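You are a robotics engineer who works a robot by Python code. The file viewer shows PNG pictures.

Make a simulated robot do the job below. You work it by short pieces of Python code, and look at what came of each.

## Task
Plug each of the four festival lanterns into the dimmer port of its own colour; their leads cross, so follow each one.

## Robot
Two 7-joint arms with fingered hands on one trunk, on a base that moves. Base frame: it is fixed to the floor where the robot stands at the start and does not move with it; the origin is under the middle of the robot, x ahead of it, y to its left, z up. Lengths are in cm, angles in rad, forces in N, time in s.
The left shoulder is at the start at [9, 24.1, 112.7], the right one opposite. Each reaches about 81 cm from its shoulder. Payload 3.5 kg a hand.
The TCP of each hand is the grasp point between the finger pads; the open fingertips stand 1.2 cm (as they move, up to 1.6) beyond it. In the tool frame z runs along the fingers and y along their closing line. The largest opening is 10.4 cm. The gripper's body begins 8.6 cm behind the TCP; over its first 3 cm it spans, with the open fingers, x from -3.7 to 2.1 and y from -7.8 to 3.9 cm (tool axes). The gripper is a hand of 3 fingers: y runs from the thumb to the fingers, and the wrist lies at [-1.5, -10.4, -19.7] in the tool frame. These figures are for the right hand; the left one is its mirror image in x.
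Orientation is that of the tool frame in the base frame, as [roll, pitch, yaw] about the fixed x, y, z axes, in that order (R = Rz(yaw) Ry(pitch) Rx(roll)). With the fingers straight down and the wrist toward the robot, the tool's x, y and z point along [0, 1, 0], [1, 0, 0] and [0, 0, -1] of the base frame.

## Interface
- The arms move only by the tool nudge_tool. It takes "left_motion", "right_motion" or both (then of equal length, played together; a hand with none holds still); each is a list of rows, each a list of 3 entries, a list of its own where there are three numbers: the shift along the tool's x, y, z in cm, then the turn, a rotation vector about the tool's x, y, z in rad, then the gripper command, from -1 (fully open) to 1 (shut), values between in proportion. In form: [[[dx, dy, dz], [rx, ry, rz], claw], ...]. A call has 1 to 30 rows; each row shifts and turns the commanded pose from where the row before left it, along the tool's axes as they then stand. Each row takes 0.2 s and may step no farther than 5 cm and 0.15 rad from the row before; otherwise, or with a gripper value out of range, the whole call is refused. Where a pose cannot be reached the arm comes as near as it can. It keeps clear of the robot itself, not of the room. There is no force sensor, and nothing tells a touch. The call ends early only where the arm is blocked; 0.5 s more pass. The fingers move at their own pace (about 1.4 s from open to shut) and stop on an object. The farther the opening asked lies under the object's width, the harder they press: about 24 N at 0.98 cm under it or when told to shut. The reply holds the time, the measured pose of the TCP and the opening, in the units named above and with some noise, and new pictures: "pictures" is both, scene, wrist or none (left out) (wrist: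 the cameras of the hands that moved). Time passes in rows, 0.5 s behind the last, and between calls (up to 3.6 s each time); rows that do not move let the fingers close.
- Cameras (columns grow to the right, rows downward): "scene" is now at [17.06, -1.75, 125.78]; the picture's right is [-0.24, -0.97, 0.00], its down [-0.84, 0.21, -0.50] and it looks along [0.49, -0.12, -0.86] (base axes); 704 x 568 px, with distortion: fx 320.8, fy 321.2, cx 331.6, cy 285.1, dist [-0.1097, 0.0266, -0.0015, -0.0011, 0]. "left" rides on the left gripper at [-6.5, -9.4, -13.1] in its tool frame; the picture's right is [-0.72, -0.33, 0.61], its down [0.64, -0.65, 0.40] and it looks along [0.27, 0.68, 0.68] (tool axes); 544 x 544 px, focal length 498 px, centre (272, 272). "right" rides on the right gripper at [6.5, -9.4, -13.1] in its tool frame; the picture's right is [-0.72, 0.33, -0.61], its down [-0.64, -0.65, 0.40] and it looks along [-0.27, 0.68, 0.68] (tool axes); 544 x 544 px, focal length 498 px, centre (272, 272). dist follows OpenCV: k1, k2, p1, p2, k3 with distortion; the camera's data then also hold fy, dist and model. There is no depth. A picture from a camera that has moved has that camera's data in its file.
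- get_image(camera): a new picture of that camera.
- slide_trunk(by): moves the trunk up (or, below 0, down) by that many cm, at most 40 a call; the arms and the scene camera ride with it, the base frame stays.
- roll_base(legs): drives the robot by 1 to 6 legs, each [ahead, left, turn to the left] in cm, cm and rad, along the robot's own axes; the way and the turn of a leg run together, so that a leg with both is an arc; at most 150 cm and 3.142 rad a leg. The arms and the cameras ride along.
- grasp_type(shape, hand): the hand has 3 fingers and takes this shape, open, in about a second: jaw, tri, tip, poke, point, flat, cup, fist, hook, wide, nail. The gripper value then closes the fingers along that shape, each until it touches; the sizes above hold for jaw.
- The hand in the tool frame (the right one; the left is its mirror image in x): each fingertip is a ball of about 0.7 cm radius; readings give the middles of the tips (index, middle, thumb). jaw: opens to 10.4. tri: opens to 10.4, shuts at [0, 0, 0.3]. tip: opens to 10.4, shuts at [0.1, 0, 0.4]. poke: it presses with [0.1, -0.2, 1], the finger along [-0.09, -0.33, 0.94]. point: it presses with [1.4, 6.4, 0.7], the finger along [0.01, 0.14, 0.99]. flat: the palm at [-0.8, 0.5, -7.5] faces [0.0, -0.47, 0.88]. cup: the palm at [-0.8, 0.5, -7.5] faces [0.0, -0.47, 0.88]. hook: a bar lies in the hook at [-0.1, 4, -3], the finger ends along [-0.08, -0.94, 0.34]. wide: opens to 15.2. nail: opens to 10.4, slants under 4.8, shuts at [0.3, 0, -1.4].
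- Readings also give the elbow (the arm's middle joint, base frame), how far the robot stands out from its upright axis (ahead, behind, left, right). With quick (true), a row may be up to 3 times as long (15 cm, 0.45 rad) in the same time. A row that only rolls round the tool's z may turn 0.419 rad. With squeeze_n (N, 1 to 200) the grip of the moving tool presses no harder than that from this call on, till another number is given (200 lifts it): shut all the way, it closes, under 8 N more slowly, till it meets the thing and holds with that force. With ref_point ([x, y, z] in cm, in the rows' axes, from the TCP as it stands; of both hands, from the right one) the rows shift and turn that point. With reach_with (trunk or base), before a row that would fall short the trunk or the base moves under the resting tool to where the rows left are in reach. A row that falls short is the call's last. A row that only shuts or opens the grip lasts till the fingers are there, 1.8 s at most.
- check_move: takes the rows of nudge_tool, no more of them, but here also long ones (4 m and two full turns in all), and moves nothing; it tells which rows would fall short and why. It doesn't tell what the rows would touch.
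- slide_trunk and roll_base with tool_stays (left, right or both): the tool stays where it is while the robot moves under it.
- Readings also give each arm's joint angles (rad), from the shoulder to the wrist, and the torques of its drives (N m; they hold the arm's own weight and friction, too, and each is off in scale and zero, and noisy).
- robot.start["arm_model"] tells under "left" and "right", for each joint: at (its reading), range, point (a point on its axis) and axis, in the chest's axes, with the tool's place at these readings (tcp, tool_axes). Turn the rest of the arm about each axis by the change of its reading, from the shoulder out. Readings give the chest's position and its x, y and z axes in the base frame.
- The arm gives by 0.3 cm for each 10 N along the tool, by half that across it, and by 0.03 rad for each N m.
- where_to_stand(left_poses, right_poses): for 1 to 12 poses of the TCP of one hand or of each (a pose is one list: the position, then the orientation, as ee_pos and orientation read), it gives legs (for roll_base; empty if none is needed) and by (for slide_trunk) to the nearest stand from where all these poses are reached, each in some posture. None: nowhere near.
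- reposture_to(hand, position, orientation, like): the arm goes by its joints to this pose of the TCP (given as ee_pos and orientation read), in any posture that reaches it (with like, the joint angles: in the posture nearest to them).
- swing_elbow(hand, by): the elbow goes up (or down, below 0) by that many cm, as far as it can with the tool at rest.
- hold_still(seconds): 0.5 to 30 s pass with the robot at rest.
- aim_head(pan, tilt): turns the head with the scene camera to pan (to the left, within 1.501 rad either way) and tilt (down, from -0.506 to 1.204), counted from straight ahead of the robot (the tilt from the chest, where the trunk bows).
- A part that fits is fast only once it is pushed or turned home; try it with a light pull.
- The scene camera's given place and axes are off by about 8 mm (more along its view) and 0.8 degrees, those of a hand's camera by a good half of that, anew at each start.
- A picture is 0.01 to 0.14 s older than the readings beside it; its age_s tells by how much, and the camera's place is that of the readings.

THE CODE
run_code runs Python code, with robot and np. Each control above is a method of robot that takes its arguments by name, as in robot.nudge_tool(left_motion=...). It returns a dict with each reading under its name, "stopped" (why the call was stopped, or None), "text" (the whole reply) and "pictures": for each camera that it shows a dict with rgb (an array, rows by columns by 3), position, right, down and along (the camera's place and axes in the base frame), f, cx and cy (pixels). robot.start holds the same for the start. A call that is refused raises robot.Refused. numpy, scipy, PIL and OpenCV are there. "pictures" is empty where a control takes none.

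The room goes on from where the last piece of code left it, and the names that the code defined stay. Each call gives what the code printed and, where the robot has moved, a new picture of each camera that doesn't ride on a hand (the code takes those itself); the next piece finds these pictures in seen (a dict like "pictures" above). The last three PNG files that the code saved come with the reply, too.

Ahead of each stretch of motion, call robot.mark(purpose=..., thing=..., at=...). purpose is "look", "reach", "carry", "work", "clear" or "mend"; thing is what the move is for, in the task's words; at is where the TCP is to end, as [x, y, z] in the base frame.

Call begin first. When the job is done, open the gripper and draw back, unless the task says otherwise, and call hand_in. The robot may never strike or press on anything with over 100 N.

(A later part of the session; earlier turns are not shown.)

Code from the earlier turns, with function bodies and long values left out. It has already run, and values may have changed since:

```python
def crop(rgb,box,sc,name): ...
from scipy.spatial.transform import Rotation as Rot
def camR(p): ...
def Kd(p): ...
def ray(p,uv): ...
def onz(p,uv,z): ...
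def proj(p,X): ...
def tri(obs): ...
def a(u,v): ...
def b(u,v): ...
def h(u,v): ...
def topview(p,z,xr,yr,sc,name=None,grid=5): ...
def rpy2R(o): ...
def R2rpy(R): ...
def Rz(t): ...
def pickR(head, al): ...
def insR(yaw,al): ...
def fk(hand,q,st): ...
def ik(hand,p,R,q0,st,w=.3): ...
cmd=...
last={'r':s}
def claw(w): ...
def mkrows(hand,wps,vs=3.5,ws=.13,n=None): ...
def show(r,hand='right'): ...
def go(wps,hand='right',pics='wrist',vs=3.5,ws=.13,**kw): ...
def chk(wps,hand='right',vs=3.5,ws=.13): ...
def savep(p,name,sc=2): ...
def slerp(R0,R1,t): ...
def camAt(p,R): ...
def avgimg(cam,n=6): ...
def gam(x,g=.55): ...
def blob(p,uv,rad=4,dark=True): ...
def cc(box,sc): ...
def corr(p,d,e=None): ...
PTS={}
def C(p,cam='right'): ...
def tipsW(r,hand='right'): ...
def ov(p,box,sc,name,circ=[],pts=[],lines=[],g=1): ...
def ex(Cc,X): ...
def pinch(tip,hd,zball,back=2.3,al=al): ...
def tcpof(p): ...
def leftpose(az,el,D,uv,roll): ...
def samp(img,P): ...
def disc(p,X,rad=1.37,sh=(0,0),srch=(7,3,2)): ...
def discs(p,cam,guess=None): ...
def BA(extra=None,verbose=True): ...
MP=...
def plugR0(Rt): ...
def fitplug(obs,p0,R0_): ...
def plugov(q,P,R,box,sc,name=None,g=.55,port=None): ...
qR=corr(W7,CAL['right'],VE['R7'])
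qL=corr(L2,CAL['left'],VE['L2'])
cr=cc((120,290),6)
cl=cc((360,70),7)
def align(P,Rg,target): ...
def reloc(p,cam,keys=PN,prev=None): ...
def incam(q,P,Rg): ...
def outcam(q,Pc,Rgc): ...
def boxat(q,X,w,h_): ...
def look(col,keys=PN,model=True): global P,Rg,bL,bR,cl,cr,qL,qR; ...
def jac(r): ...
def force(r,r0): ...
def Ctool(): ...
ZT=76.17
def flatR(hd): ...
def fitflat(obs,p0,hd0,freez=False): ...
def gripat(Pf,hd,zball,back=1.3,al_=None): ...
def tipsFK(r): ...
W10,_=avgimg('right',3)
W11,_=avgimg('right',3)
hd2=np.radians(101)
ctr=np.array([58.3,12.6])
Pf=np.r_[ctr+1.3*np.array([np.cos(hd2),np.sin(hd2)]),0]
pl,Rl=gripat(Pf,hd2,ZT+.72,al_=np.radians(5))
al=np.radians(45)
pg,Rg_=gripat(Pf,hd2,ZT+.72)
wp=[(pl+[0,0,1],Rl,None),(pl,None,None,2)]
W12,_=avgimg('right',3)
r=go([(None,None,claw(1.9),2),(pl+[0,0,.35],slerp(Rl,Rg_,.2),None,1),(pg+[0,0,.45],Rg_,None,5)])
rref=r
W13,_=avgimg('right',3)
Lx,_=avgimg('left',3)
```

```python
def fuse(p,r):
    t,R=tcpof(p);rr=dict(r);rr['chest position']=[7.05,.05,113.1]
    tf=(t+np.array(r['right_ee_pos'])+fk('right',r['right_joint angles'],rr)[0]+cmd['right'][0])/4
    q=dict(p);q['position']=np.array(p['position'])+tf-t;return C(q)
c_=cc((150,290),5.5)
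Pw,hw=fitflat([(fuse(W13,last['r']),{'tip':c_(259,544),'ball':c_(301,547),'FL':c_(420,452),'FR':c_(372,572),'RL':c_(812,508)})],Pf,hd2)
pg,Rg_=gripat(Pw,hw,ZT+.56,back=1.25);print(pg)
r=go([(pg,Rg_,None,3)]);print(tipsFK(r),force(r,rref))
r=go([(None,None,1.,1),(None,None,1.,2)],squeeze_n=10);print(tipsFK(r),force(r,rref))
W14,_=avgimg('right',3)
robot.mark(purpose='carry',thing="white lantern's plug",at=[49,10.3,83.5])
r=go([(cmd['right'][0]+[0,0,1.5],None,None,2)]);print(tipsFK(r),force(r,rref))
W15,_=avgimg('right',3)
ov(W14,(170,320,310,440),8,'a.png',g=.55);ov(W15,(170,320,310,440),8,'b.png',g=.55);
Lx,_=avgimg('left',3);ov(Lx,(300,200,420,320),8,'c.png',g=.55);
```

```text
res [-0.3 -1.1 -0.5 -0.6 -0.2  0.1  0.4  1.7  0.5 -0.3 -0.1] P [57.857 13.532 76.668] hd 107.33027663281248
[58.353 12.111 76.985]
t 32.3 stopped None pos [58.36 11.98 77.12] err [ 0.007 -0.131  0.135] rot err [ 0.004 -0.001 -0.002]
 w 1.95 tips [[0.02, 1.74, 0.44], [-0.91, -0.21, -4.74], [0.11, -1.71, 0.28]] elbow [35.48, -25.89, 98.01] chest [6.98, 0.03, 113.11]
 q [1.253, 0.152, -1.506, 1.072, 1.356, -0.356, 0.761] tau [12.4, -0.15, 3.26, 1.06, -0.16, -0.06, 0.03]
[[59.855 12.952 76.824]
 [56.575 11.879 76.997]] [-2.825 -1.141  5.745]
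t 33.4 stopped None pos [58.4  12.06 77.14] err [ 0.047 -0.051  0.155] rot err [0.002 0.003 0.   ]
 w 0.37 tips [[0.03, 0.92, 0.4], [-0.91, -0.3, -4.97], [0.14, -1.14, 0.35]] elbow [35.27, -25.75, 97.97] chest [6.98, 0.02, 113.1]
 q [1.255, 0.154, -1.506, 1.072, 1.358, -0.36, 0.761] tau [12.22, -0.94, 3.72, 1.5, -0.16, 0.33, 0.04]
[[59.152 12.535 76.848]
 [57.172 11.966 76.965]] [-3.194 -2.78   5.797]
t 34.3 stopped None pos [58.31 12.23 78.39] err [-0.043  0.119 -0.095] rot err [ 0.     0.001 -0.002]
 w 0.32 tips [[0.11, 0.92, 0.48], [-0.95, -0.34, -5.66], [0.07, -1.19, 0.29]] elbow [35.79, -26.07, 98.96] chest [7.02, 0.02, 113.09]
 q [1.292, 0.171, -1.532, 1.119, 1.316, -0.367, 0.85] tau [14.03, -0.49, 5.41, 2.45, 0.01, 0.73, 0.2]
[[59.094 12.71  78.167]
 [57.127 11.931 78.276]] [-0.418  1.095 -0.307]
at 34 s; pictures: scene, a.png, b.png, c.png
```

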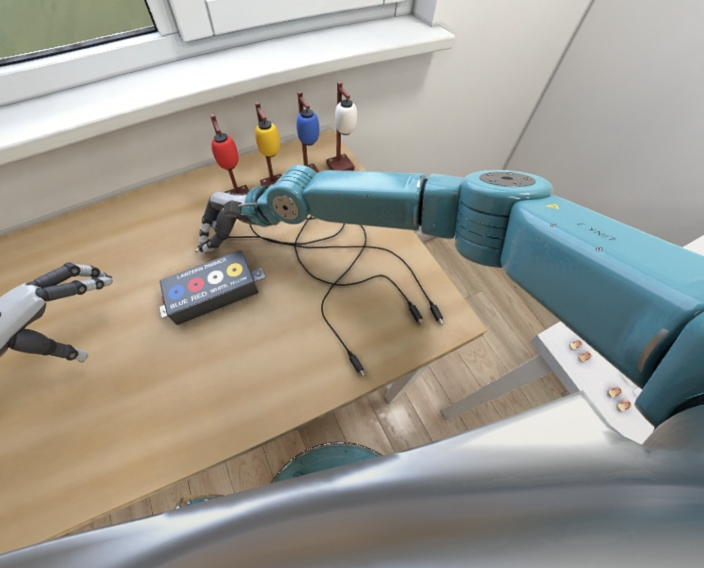

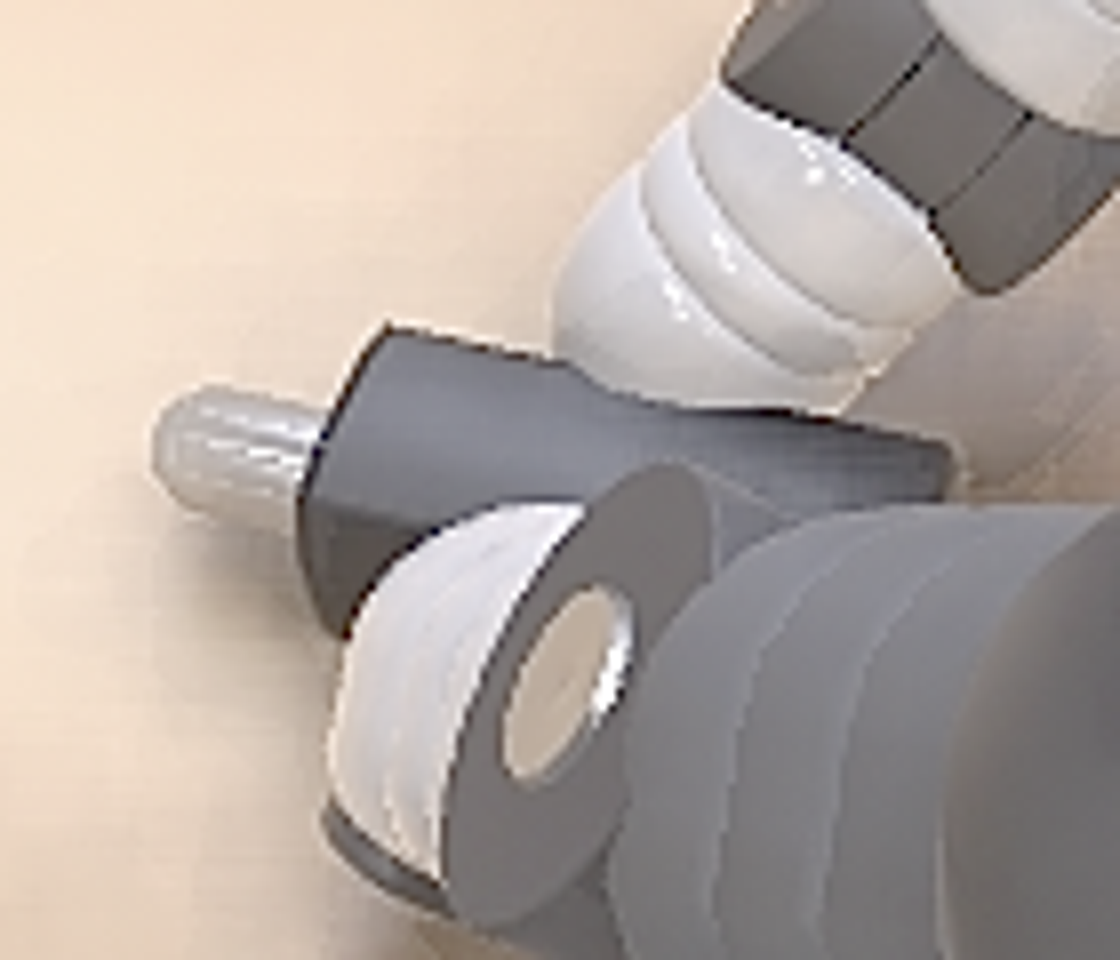

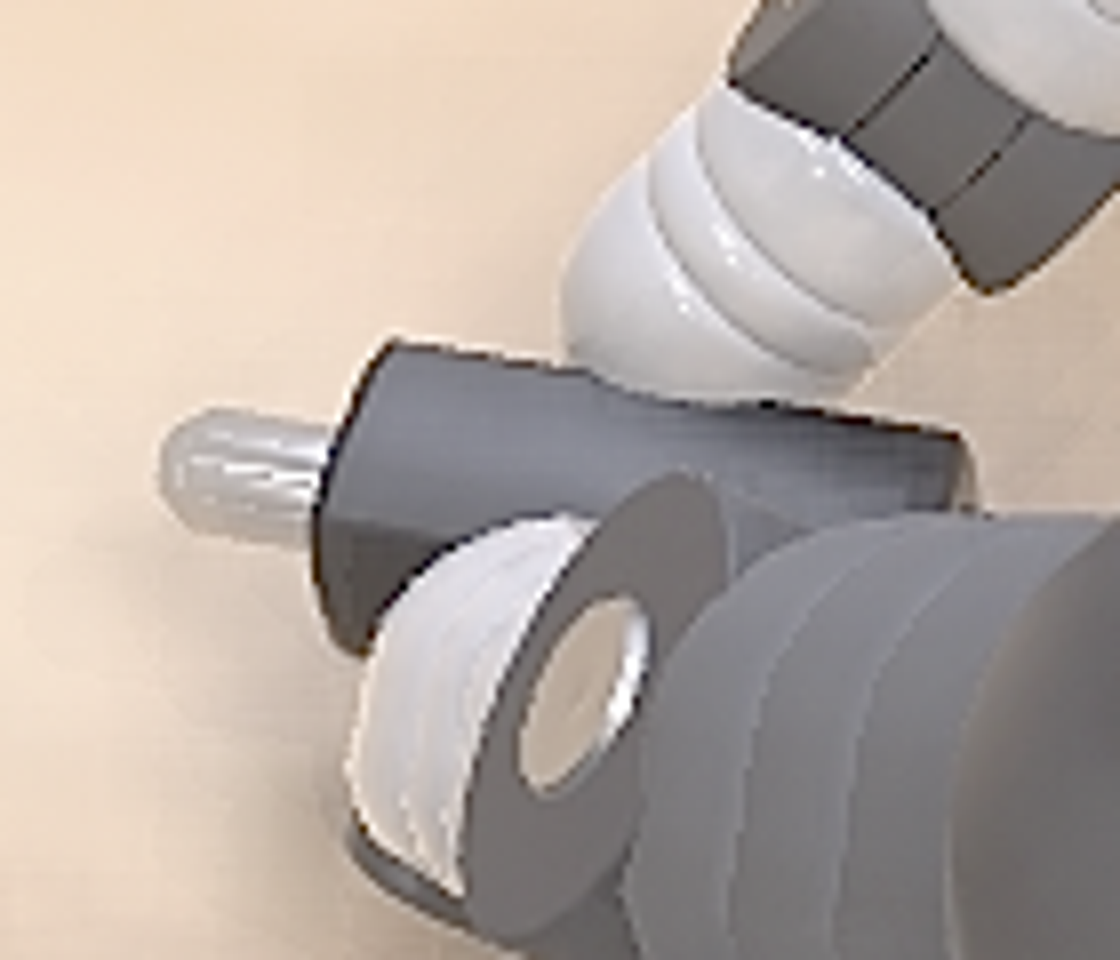

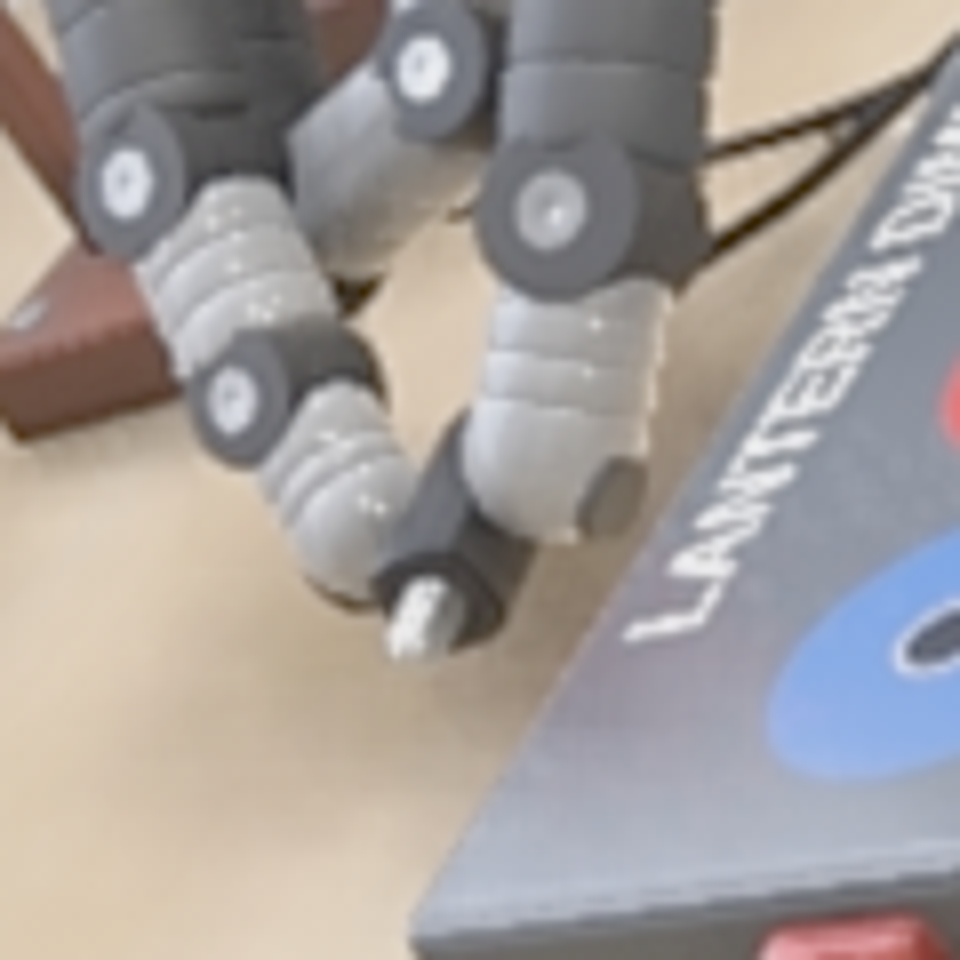

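```python
def holdinfo(q,P,Rg,r):
    Pc,Rgc=incam(q,P,Rg);tc,Rc=Ctool();Pt=tc+Rc@Pc;Rt=Rc@Rgc
    print('front in tool',Pt,'axis',Rt[:,2],'alpha',np.degrees(np.arctan2(Rt[2,2],Rt[0,2])))
    for T in np.array(r['right_fingertips'])[[0,2]]: print('  tip in plug frame',Rt.T@(T-Pt))
c_=cc((170,320),8);c2_=cc((300,200),8)
q15=fuse(W15,last['r']);qLx=reloc(Lx,'left')
P,Rg=fitplug([(q15,{'tip':c_(158,465),'ball':c_(222,472),'FL':c_(390,340),'FR':c_(312,515),'FRb':c_(345,653),'RL':c_(962,435)}),(qLx,{'ball':c2_(420,625)})],Pw+[0,0,1.4],flatR(hw))
holdinfo(q15,P,Rg,last['r'])
plugov(q15,P,Rg,(170,320,310,440),8,'a.png');plugov(qLx,P,Rg,(330,245,390,295),18,'b.png');
crop(gam(W11['rgb'],.5),(192,338,262,398),16,'c.png')
```

```text
left reloc [-0.09  -0.056 -0.011] {'blue': np.float64(1.0), 'red': np.float64(0.98), 'white': np.float64(1.0), 'yellow': np.float64(1.0)} [ 0.   0.1  0.1 -0.  -0.1 -0.  -0.1 -0.2]
res [-0.1 -0.4 -0.8  0.1  0.4  0.1 -0.5  0.   0.7  0.8  0.2 -0.1 -1.9  0.1]
front in tool [ 0.729 -0.238  1.375] axis [ 0.671 -0.042  0.741] alpha 47.83918924987059
  tip in plug frame [ 0.211  1.1   -1.127]
  tip in plug frame [ 0.177 -1.017 -1.205]
at 34 s; pictures: a.png, b.png, c.png
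```

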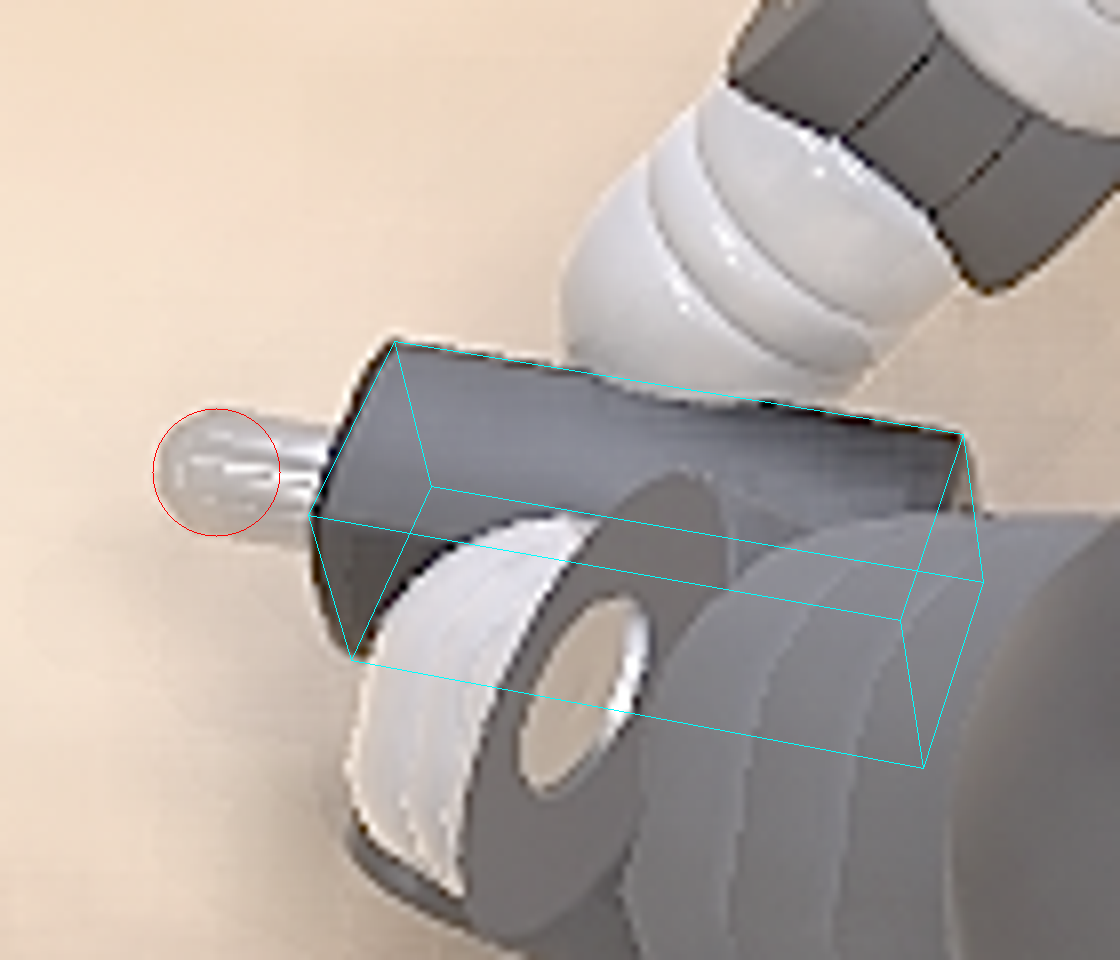

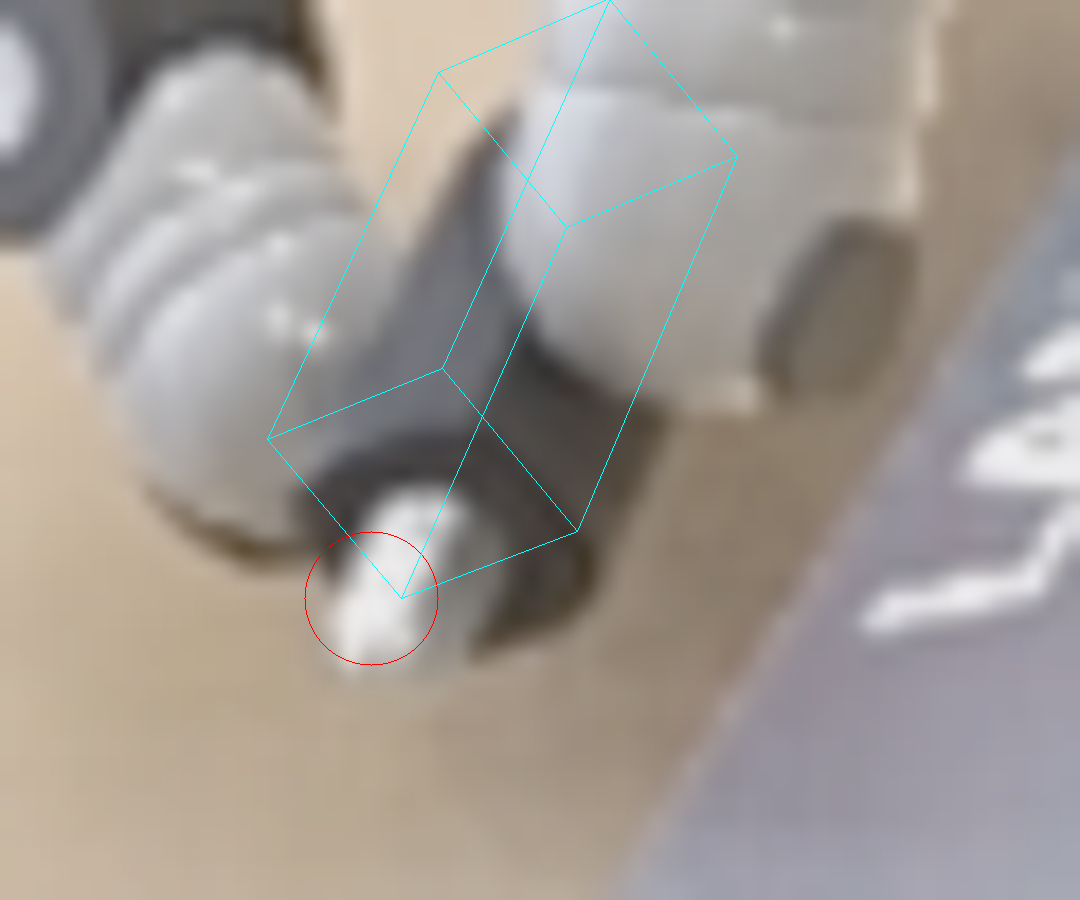

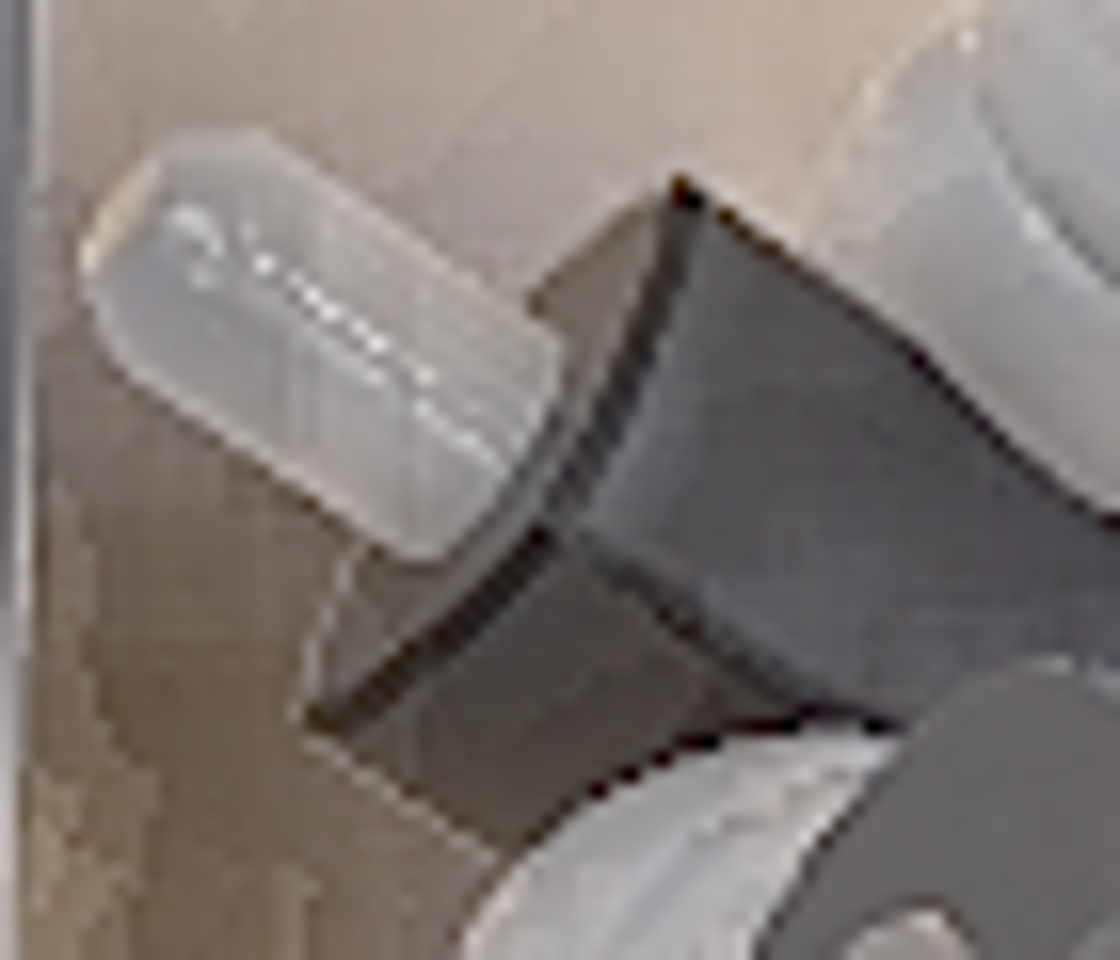

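```python
HOLD=incam(q15,P,Rg)
def inspose(col,hgt,yaw):
    tc,Rc=Ctool();Pt=tc+Rc@HOLD[0];Rt=Rc@HOLD[1]
    R=insR(yaw,al);ax=R@Rt[:,2];v=np.cross(ax,[0,0,-1.]);R=Rot.from_rotvec(v/np.linalg.norm(v)*np.arcsin(np.linalg.norm(v))).as_matrix()@R
    return PTS['P'+col]+[0,0,hgt]-R@(Pt+Rt@MP['tip']),R
pi_,Ri=inspose('white',.8,np.radians(15));print(pi_)
R0=cmd['right'][1];c0=cmd['right'][0].copy()
wp=[([57.5,11.5,82.5],slerp(R0,Ri,.2),None),([51.5,10.3,84.3],slerp(R0,Ri,.85),None),(pi_+[0,0,.5],Ri,None,3),(pi_,Ri,None,1)]
chk(wp)
r=go(wp,squeeze_n=14)
look('white');holdinfo(qR,P,Rg,r)
```

```text
[48.646 10.396 83.267]
19 every row is in reach
right fingertips at the last pose, as now bent (base frame): [[48.6, 11.4, 82.8], [45.6, 9.1, 88.0], [49.0, 9.2, 82.8]]
t 38.4 stopped None pos [48.56 10.48 83.35] err [-0.086  0.084  0.083] rot err [-0.002  0.003 -0.001]
 w 0.23 tips [[0.11, 0.92, 0.48], [-0.97, -0.13, -5.9], [0.16, -1.2, 0.22]] elbow [38.25, -30.14, 107.36] chest [7.02, 0.01, 113.07]
 q [1.616, 0.286, -1.885, 1.845, 0.457, -0.539, 0.14] tau [12.07, -0.57, 6.38, 1.17, -0.32, 0.49, 0.25]
right reloc [-0.119 -0.039 -0.203] {'blue': np.float64(1.0), 'red': np.float64(1.0), 'white': np.float64(1.0), 'yellow': np.float64(1.0)} [ 0.1 -0.1 -0.   0.1  0.1 -0.1 -0.1  0.1]
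left reloc [-0.106 -0.056 -0.021] {'blue': np.float64(1.0), 'red': np.float64(1.0), 'white': np.float64(0.97), 'yellow': np.float64(0.98)} [-0.   0.1 -0.1  0.1  0.1 -0.1 -0.1 -0.1]
tip-port [-0.19  -0.069  0.75 ] axis [-0.004 -0.002 -1.   ]
front in tool [ 0.729 -0.238  1.375] axis [ 0.671 -0.042  0.741] alpha 47.8391892498706
  tip in plug frame [ 0.211  1.1   -1.127]
  tip in plug frame [ 0.29  -1.034 -1.196]
at 39 s; pictures: scene, a.png, b.png
```

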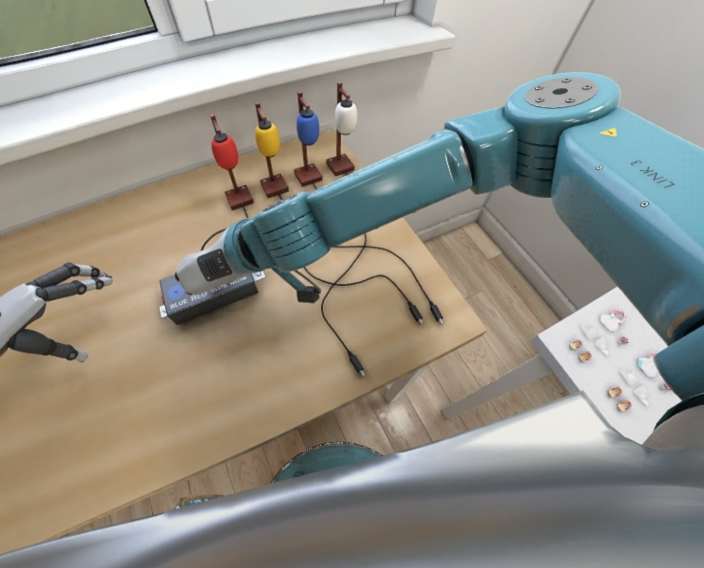

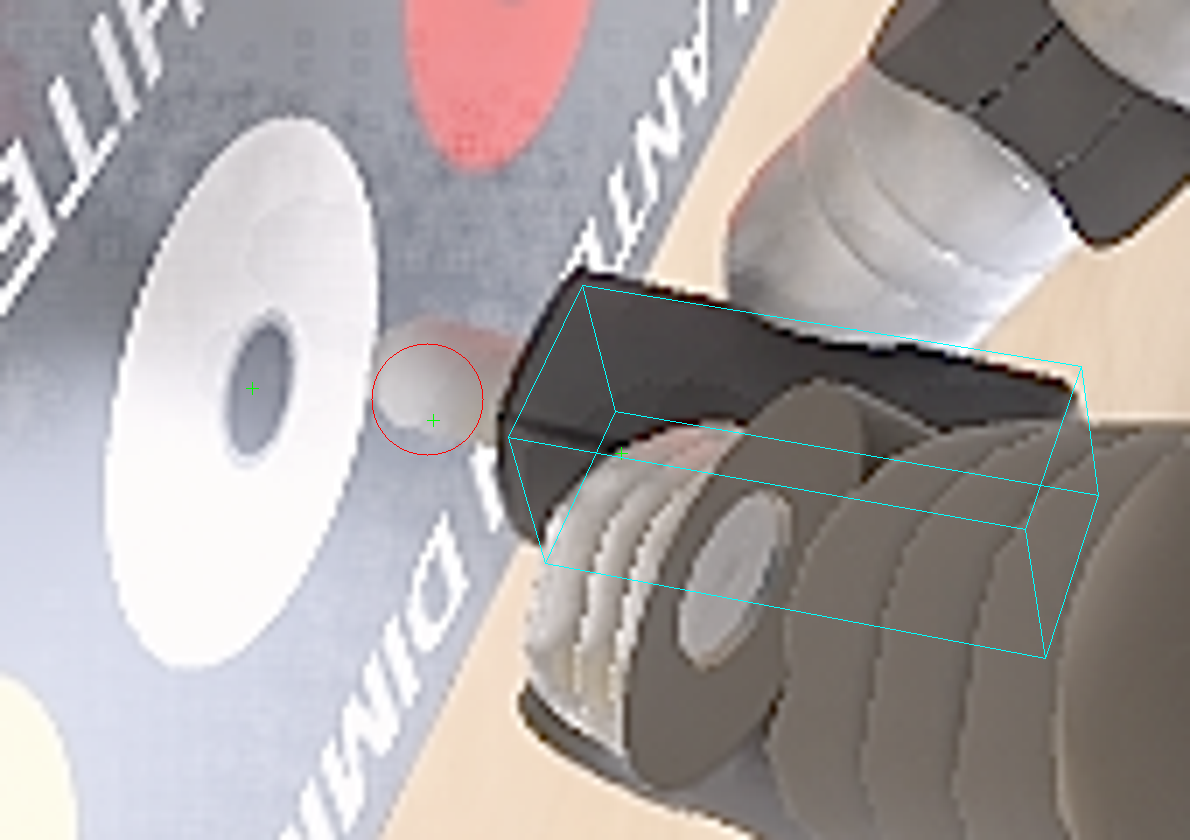

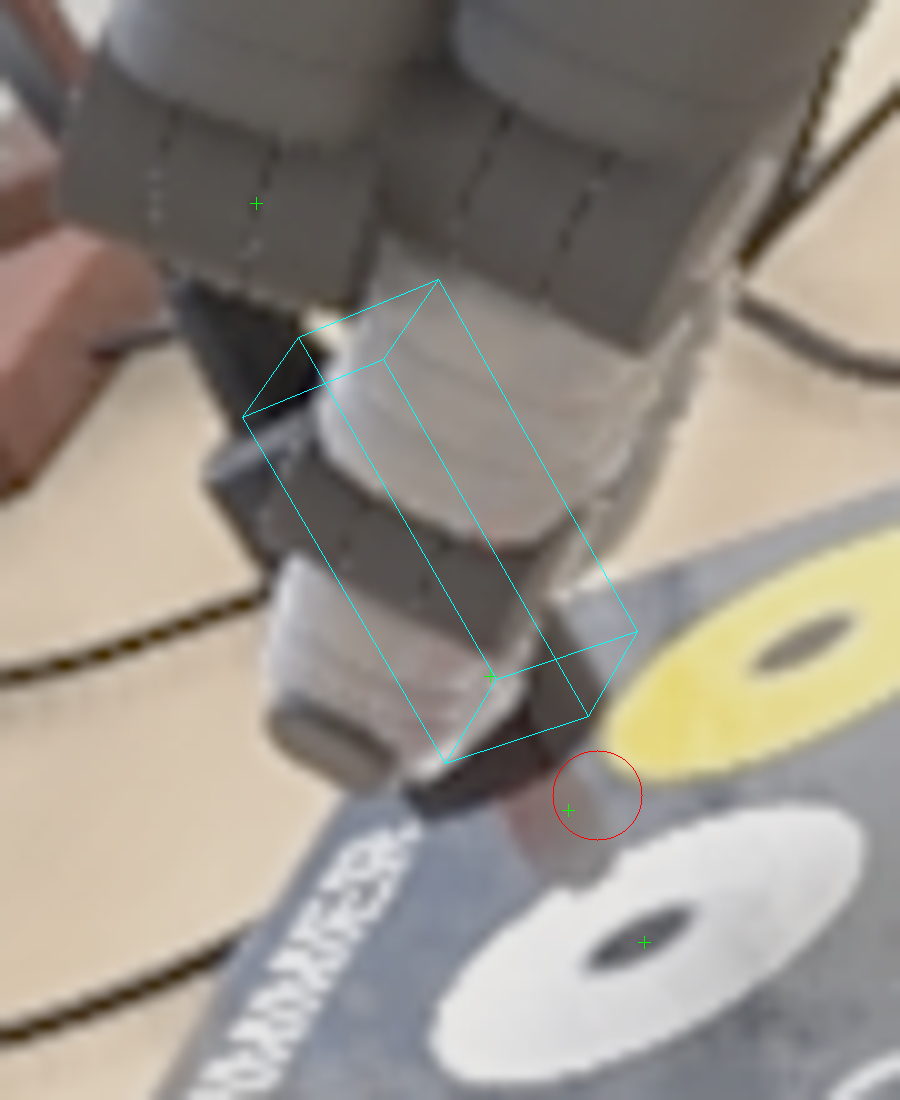

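```python
oR={'tip':cr(372,368),'ball':cr(430,373),'FL':cr(582,267),'FR':cr(500,418),'FRb':cr(532,545),'RL':cr(1072,385)}
oL={'ball':cl(568,848),'FLb':cl(420,820),'FL':cl(560,775),'FR':cl(603,705),'RLb':cl(205,480)}
P,Rg=fitplug([(qR,oR),(qL,oL)],P,Rg)
print('tip-port',P+Rg@MP['tip']-PTS['Pwhite'],'axis',Rg[:,2]);holdinfo(qR,P,Rg,last['r'])
plugov(qR,P,Rg,bR,7,'a.png',port=PTS['Pwhite']);plugov(qL,P,Rg,bL,10,'b.png',port=PTS['Pwhite']);
```

```text
res [ 0.3 -0.8 -0.9  0.2  0.   0.7  0.3  0.2 -0.2 -0.5 -0.9 -0.4  0.1  0.5 -0.6  0.1 -0.8 -0.6  0.2 -1.7 -0.5 -0.4]
tip-port [-0.079  0.246  0.57 ] axis [-0.056  0.027 -0.998]
front in tool [ 0.686 -0.01   1.672] axis [ 0.703 -0.001  0.712] alpha 45.371987266949176
  tip in plug frame [ 0.483  0.901 -1.254]
  tip in plug frame [ 0.572 -1.229 -1.401]
at 39 s; pictures: a.png, b.png
```

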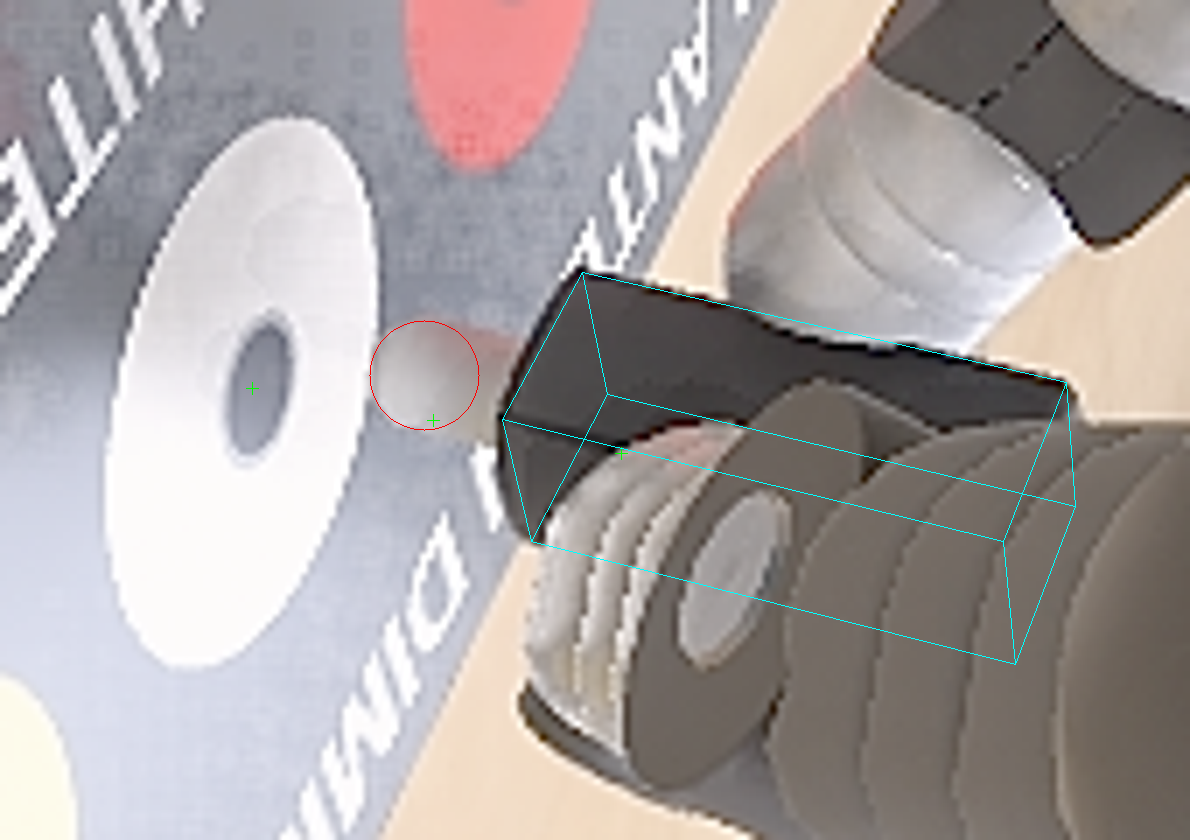

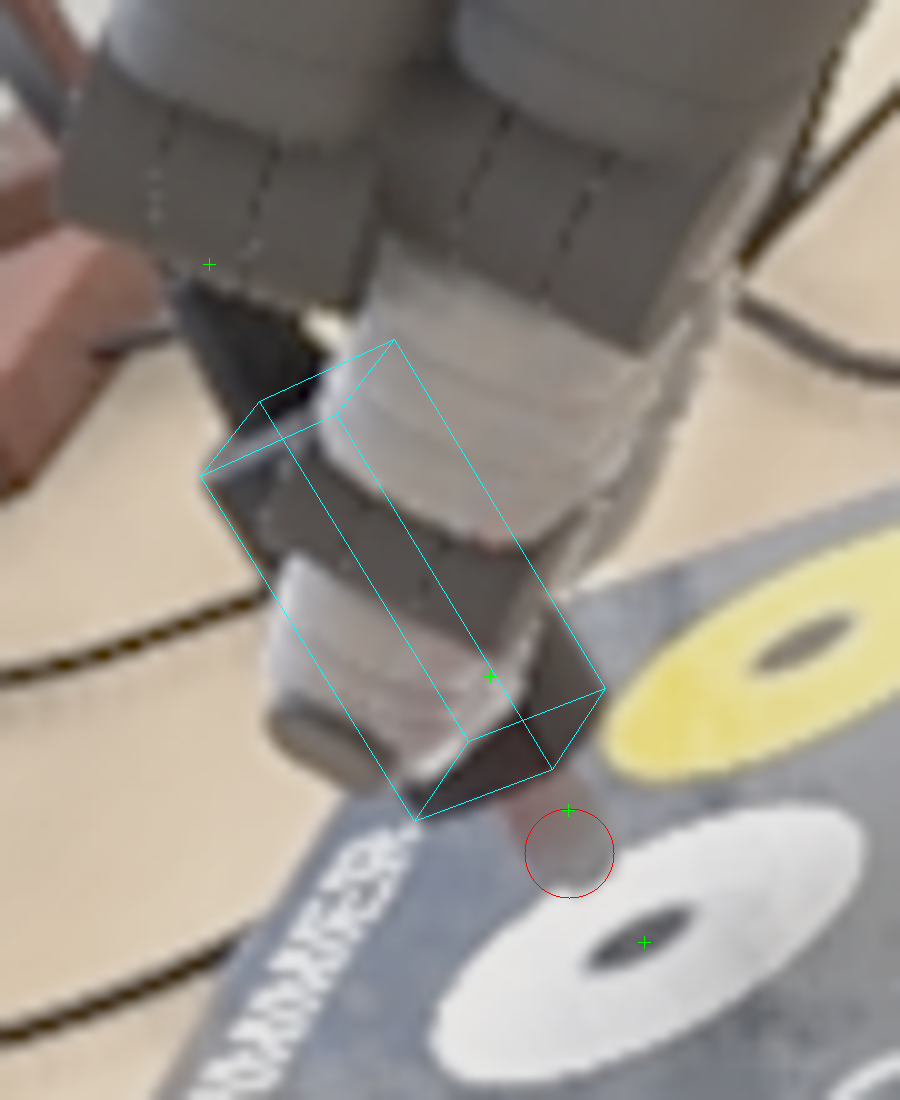

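```python
def toolfrom(q):
    tc,Rc=Ctool();Rt=camR(q)@Rc.T;return q['position']-Rt@tc,Rt
tp,tR=toolfrom(qR);print(tp,cmd['right'][0])
T=tp+np.array(last['r']['right_fingertips'])@tR.T
ov(qL,bL,10,'b.png',circ=[(T[0],.7),(T[2],.75)],g=.55)
ov(qR,bR,7,'a.png',circ=[(T[0],.7),(T[2],.75)],g=.55);
```

```text
[48.466 10.332 83.219] [48.646 10.396 83.267]
at 39 s; pictures: b.png, a.png
```

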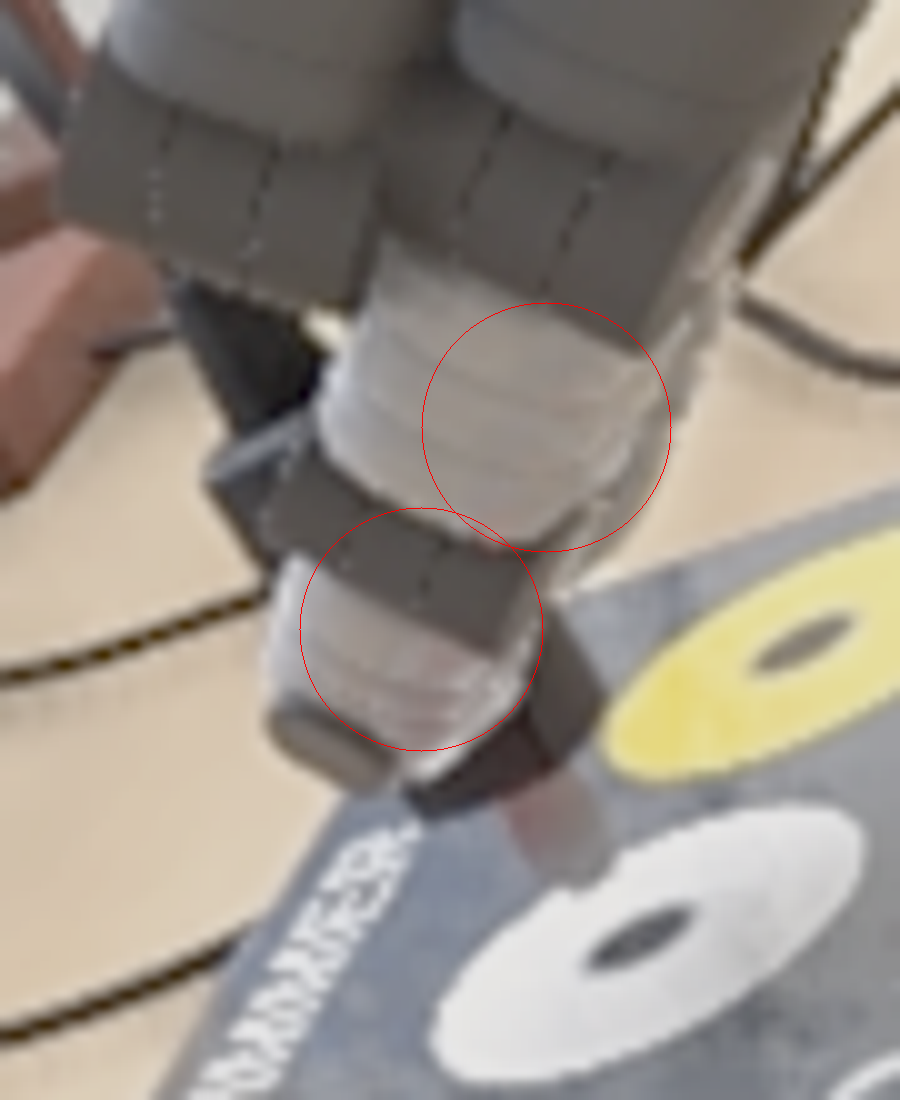

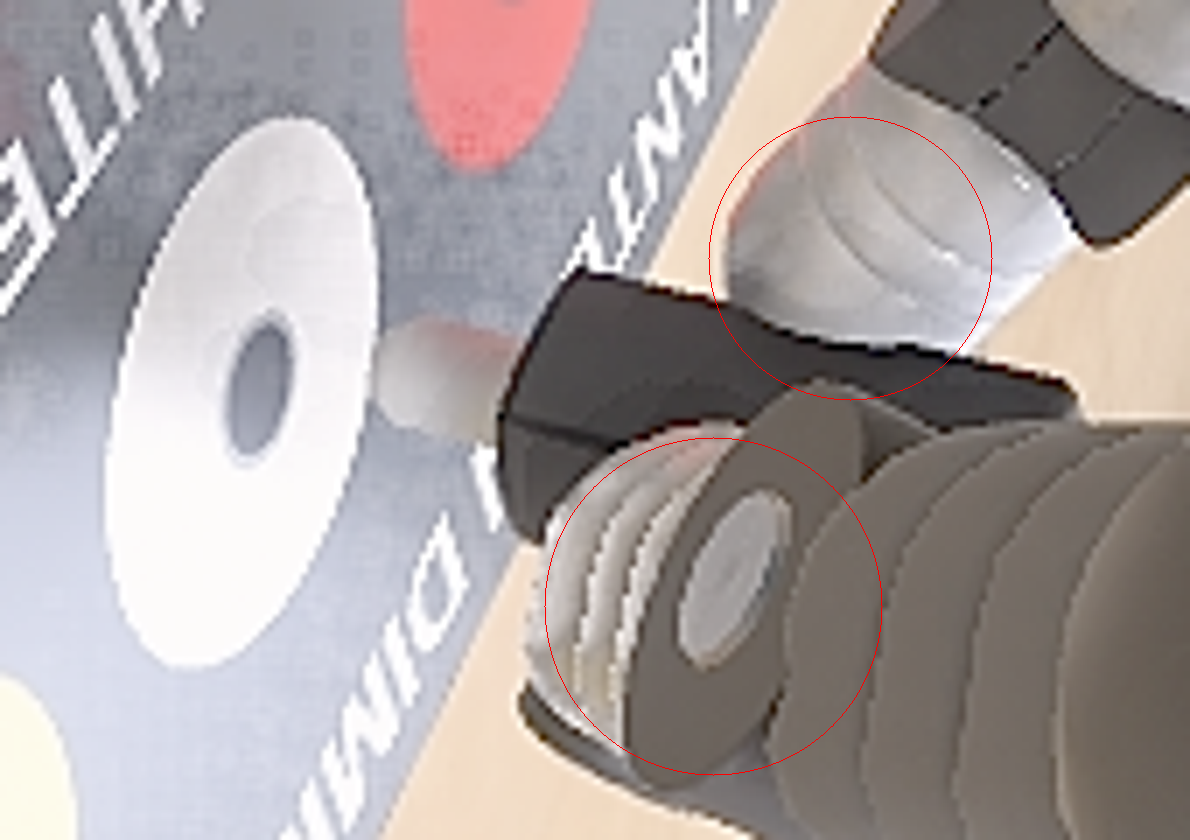

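```python
HOLD=incam(qR,P,Rg)
p1,R1=align(P,Rg,PTS['Pwhite']+[0,0,.15]);print(p1-cmd['right'][0])
r=go([(p1,R1,None,3)]);rref=r
look('white')
```

```text
[-0.073 -0.172 -0.439]
t 39.5 stopped None pos [48.47 10.14 82.72] err [-0.103 -0.083 -0.109] rot err [ 0.003 -0.002 -0.004]
 w 0.23 tips [[0.11, 0.92, 0.48], [-0.97, -0.13, -5.9], [0.16, -1.2, 0.22]] elbow [38.08, -29.77, 106.33] chest [7.02, 0.02, 113.07]
 q [1.58, 0.286, -1.876, 1.864, 0.372, -0.597, 0.136] tau [12.03, 0.35, 6.41, 1.78, -0.42, 0.33, 0.24]
right reloc [-0.055  0.11  -0.132] {'blue': np.float64(1.0), 'red': np.float64(1.0), 'white': np.float64(0.98), 'yellow': np.float64(1.0)} [ 0.1 -0.  -0.   0.1 -0.  -0.1 -0.1  0. ]
left reloc [-0.124 -0.055 -0.039] {'blue': np.float64(1.0), 'red': np.float64(0.98), 'white': np.float64(0.95), 'yellow': np.float64(0.82)} [-0.   0.1 -0.1  0.1 -0.  -0.   0.1 -0.2]
tip-port [0.011 0.025 0.13 ] axis [ 0.005  0.006 -1.   ]
at 40 s; pictures: scene, a.png, b.png
```

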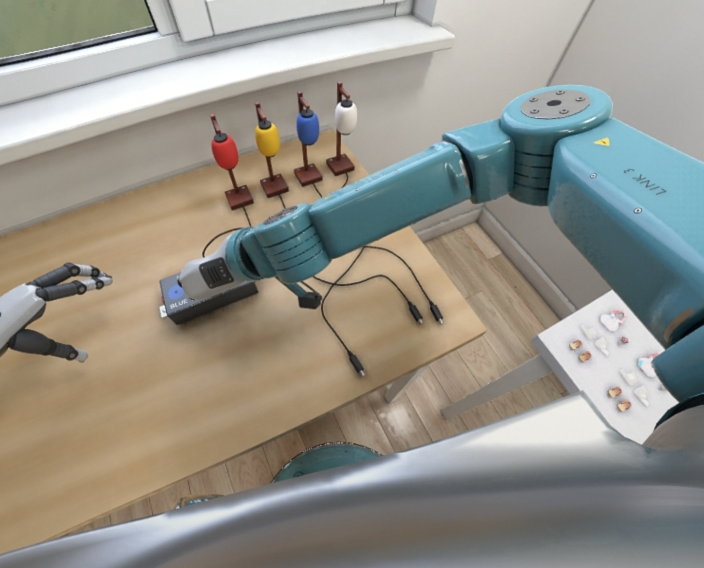

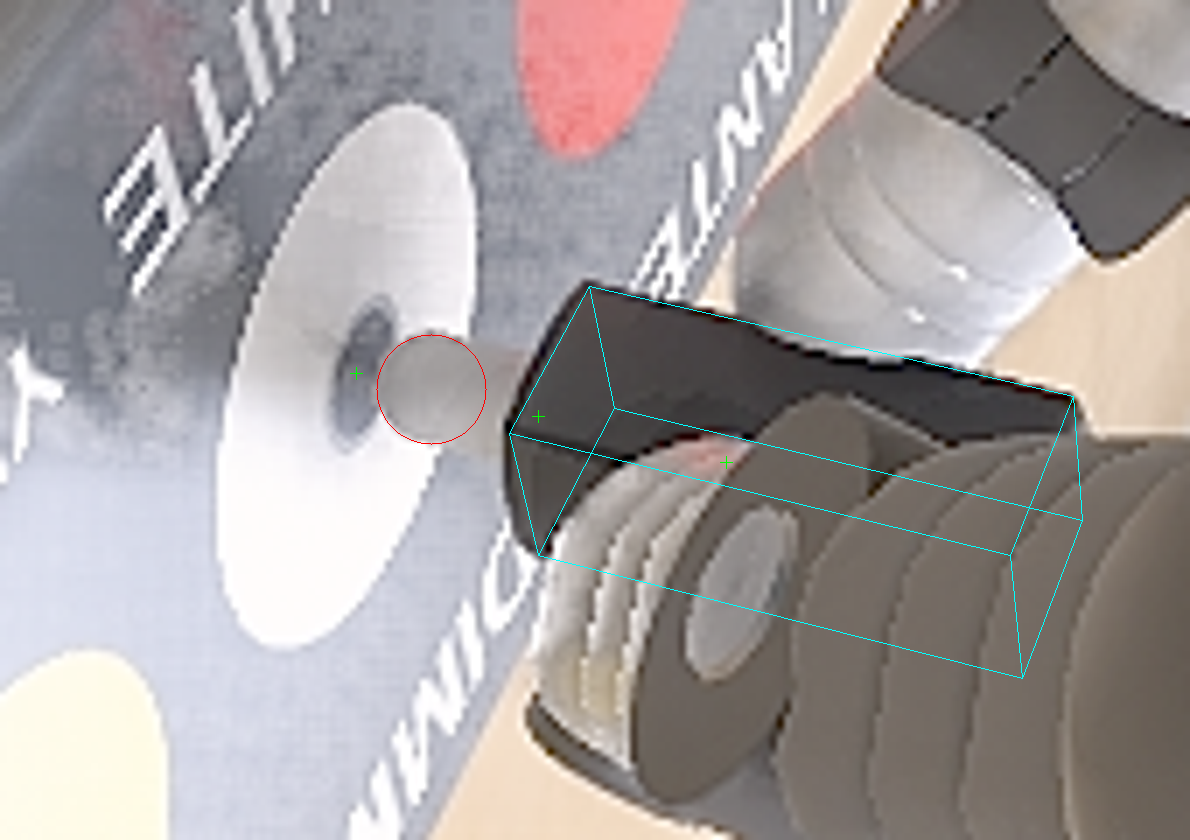

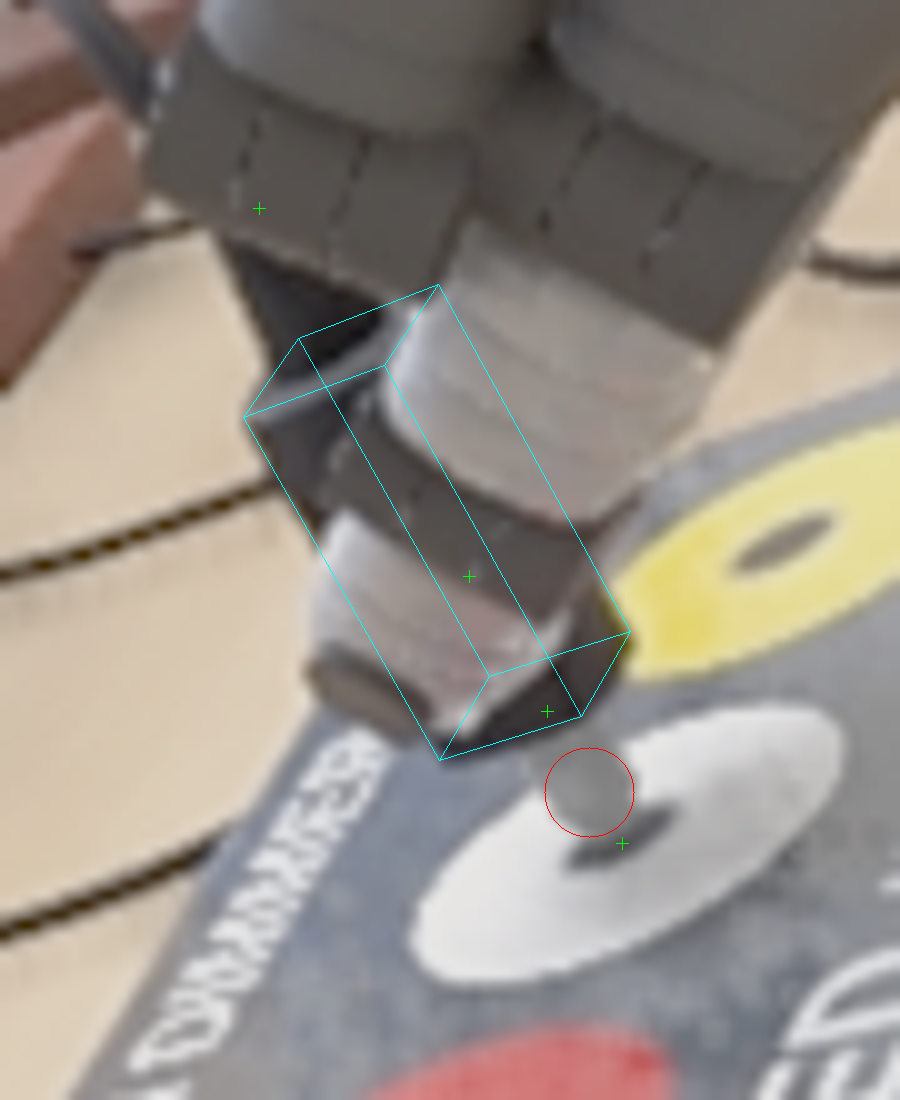

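```python
robot.mark(purpose='work',thing="white lantern's plug into the white port",at=(cmd['right'][0]+[0,0,-1.2]).tolist())
r=go([(cmd['right'][0]+[0,-.01,-.42],None,None,2)]);print('F',force(r,rref))
look('white')
```

```text
t 40.4 stopped None pos [48.55 10.27 82.29] err [-0.023  0.057 -0.119] rot err [ 0.003 -0.002 -0.004]
 w 0.29 tips [[0.11, 0.88, 0.49], [-0.97, -0.13, -5.9], [0.11, -1.17, 0.28]] elbow [37.93, -30.06, 106.05] chest [7.0, 0.02, 113.08]
 q [1.567, 0.284, -1.876, 1.857, 0.361, -0.593, 0.136] tau [11.47, 0.04, 5.01, 1.3, -0.07, 0.16, 0.27]
F [-0.972 -1.405  3.323]
right reloc [-0.07   0.01  -0.052] {'blue': np.float64(1.0), 'red': np.float64(1.0), 'white': np.float64(0.97), 'yellow': np.float64(1.0)} [ 0.1  0.  -0.   0.1  0.  -0.1 -0.1  0. ]
left reloc [-0.08  -0.063  0.013] {'blue': np.float64(1.0), 'red': np.float64(1.0), 'white': np.float64(0.95), 'yellow': np.float64(0.74)} [ 0.   0.1  0.1 -0.   0.3 -0.2 -0.6  0. ]
tip-port [-0.01   0.037 -0.248] axis [ 0.006  0.007 -1.   ]
at 40 s; pictures: scene, a.png, b.png
```

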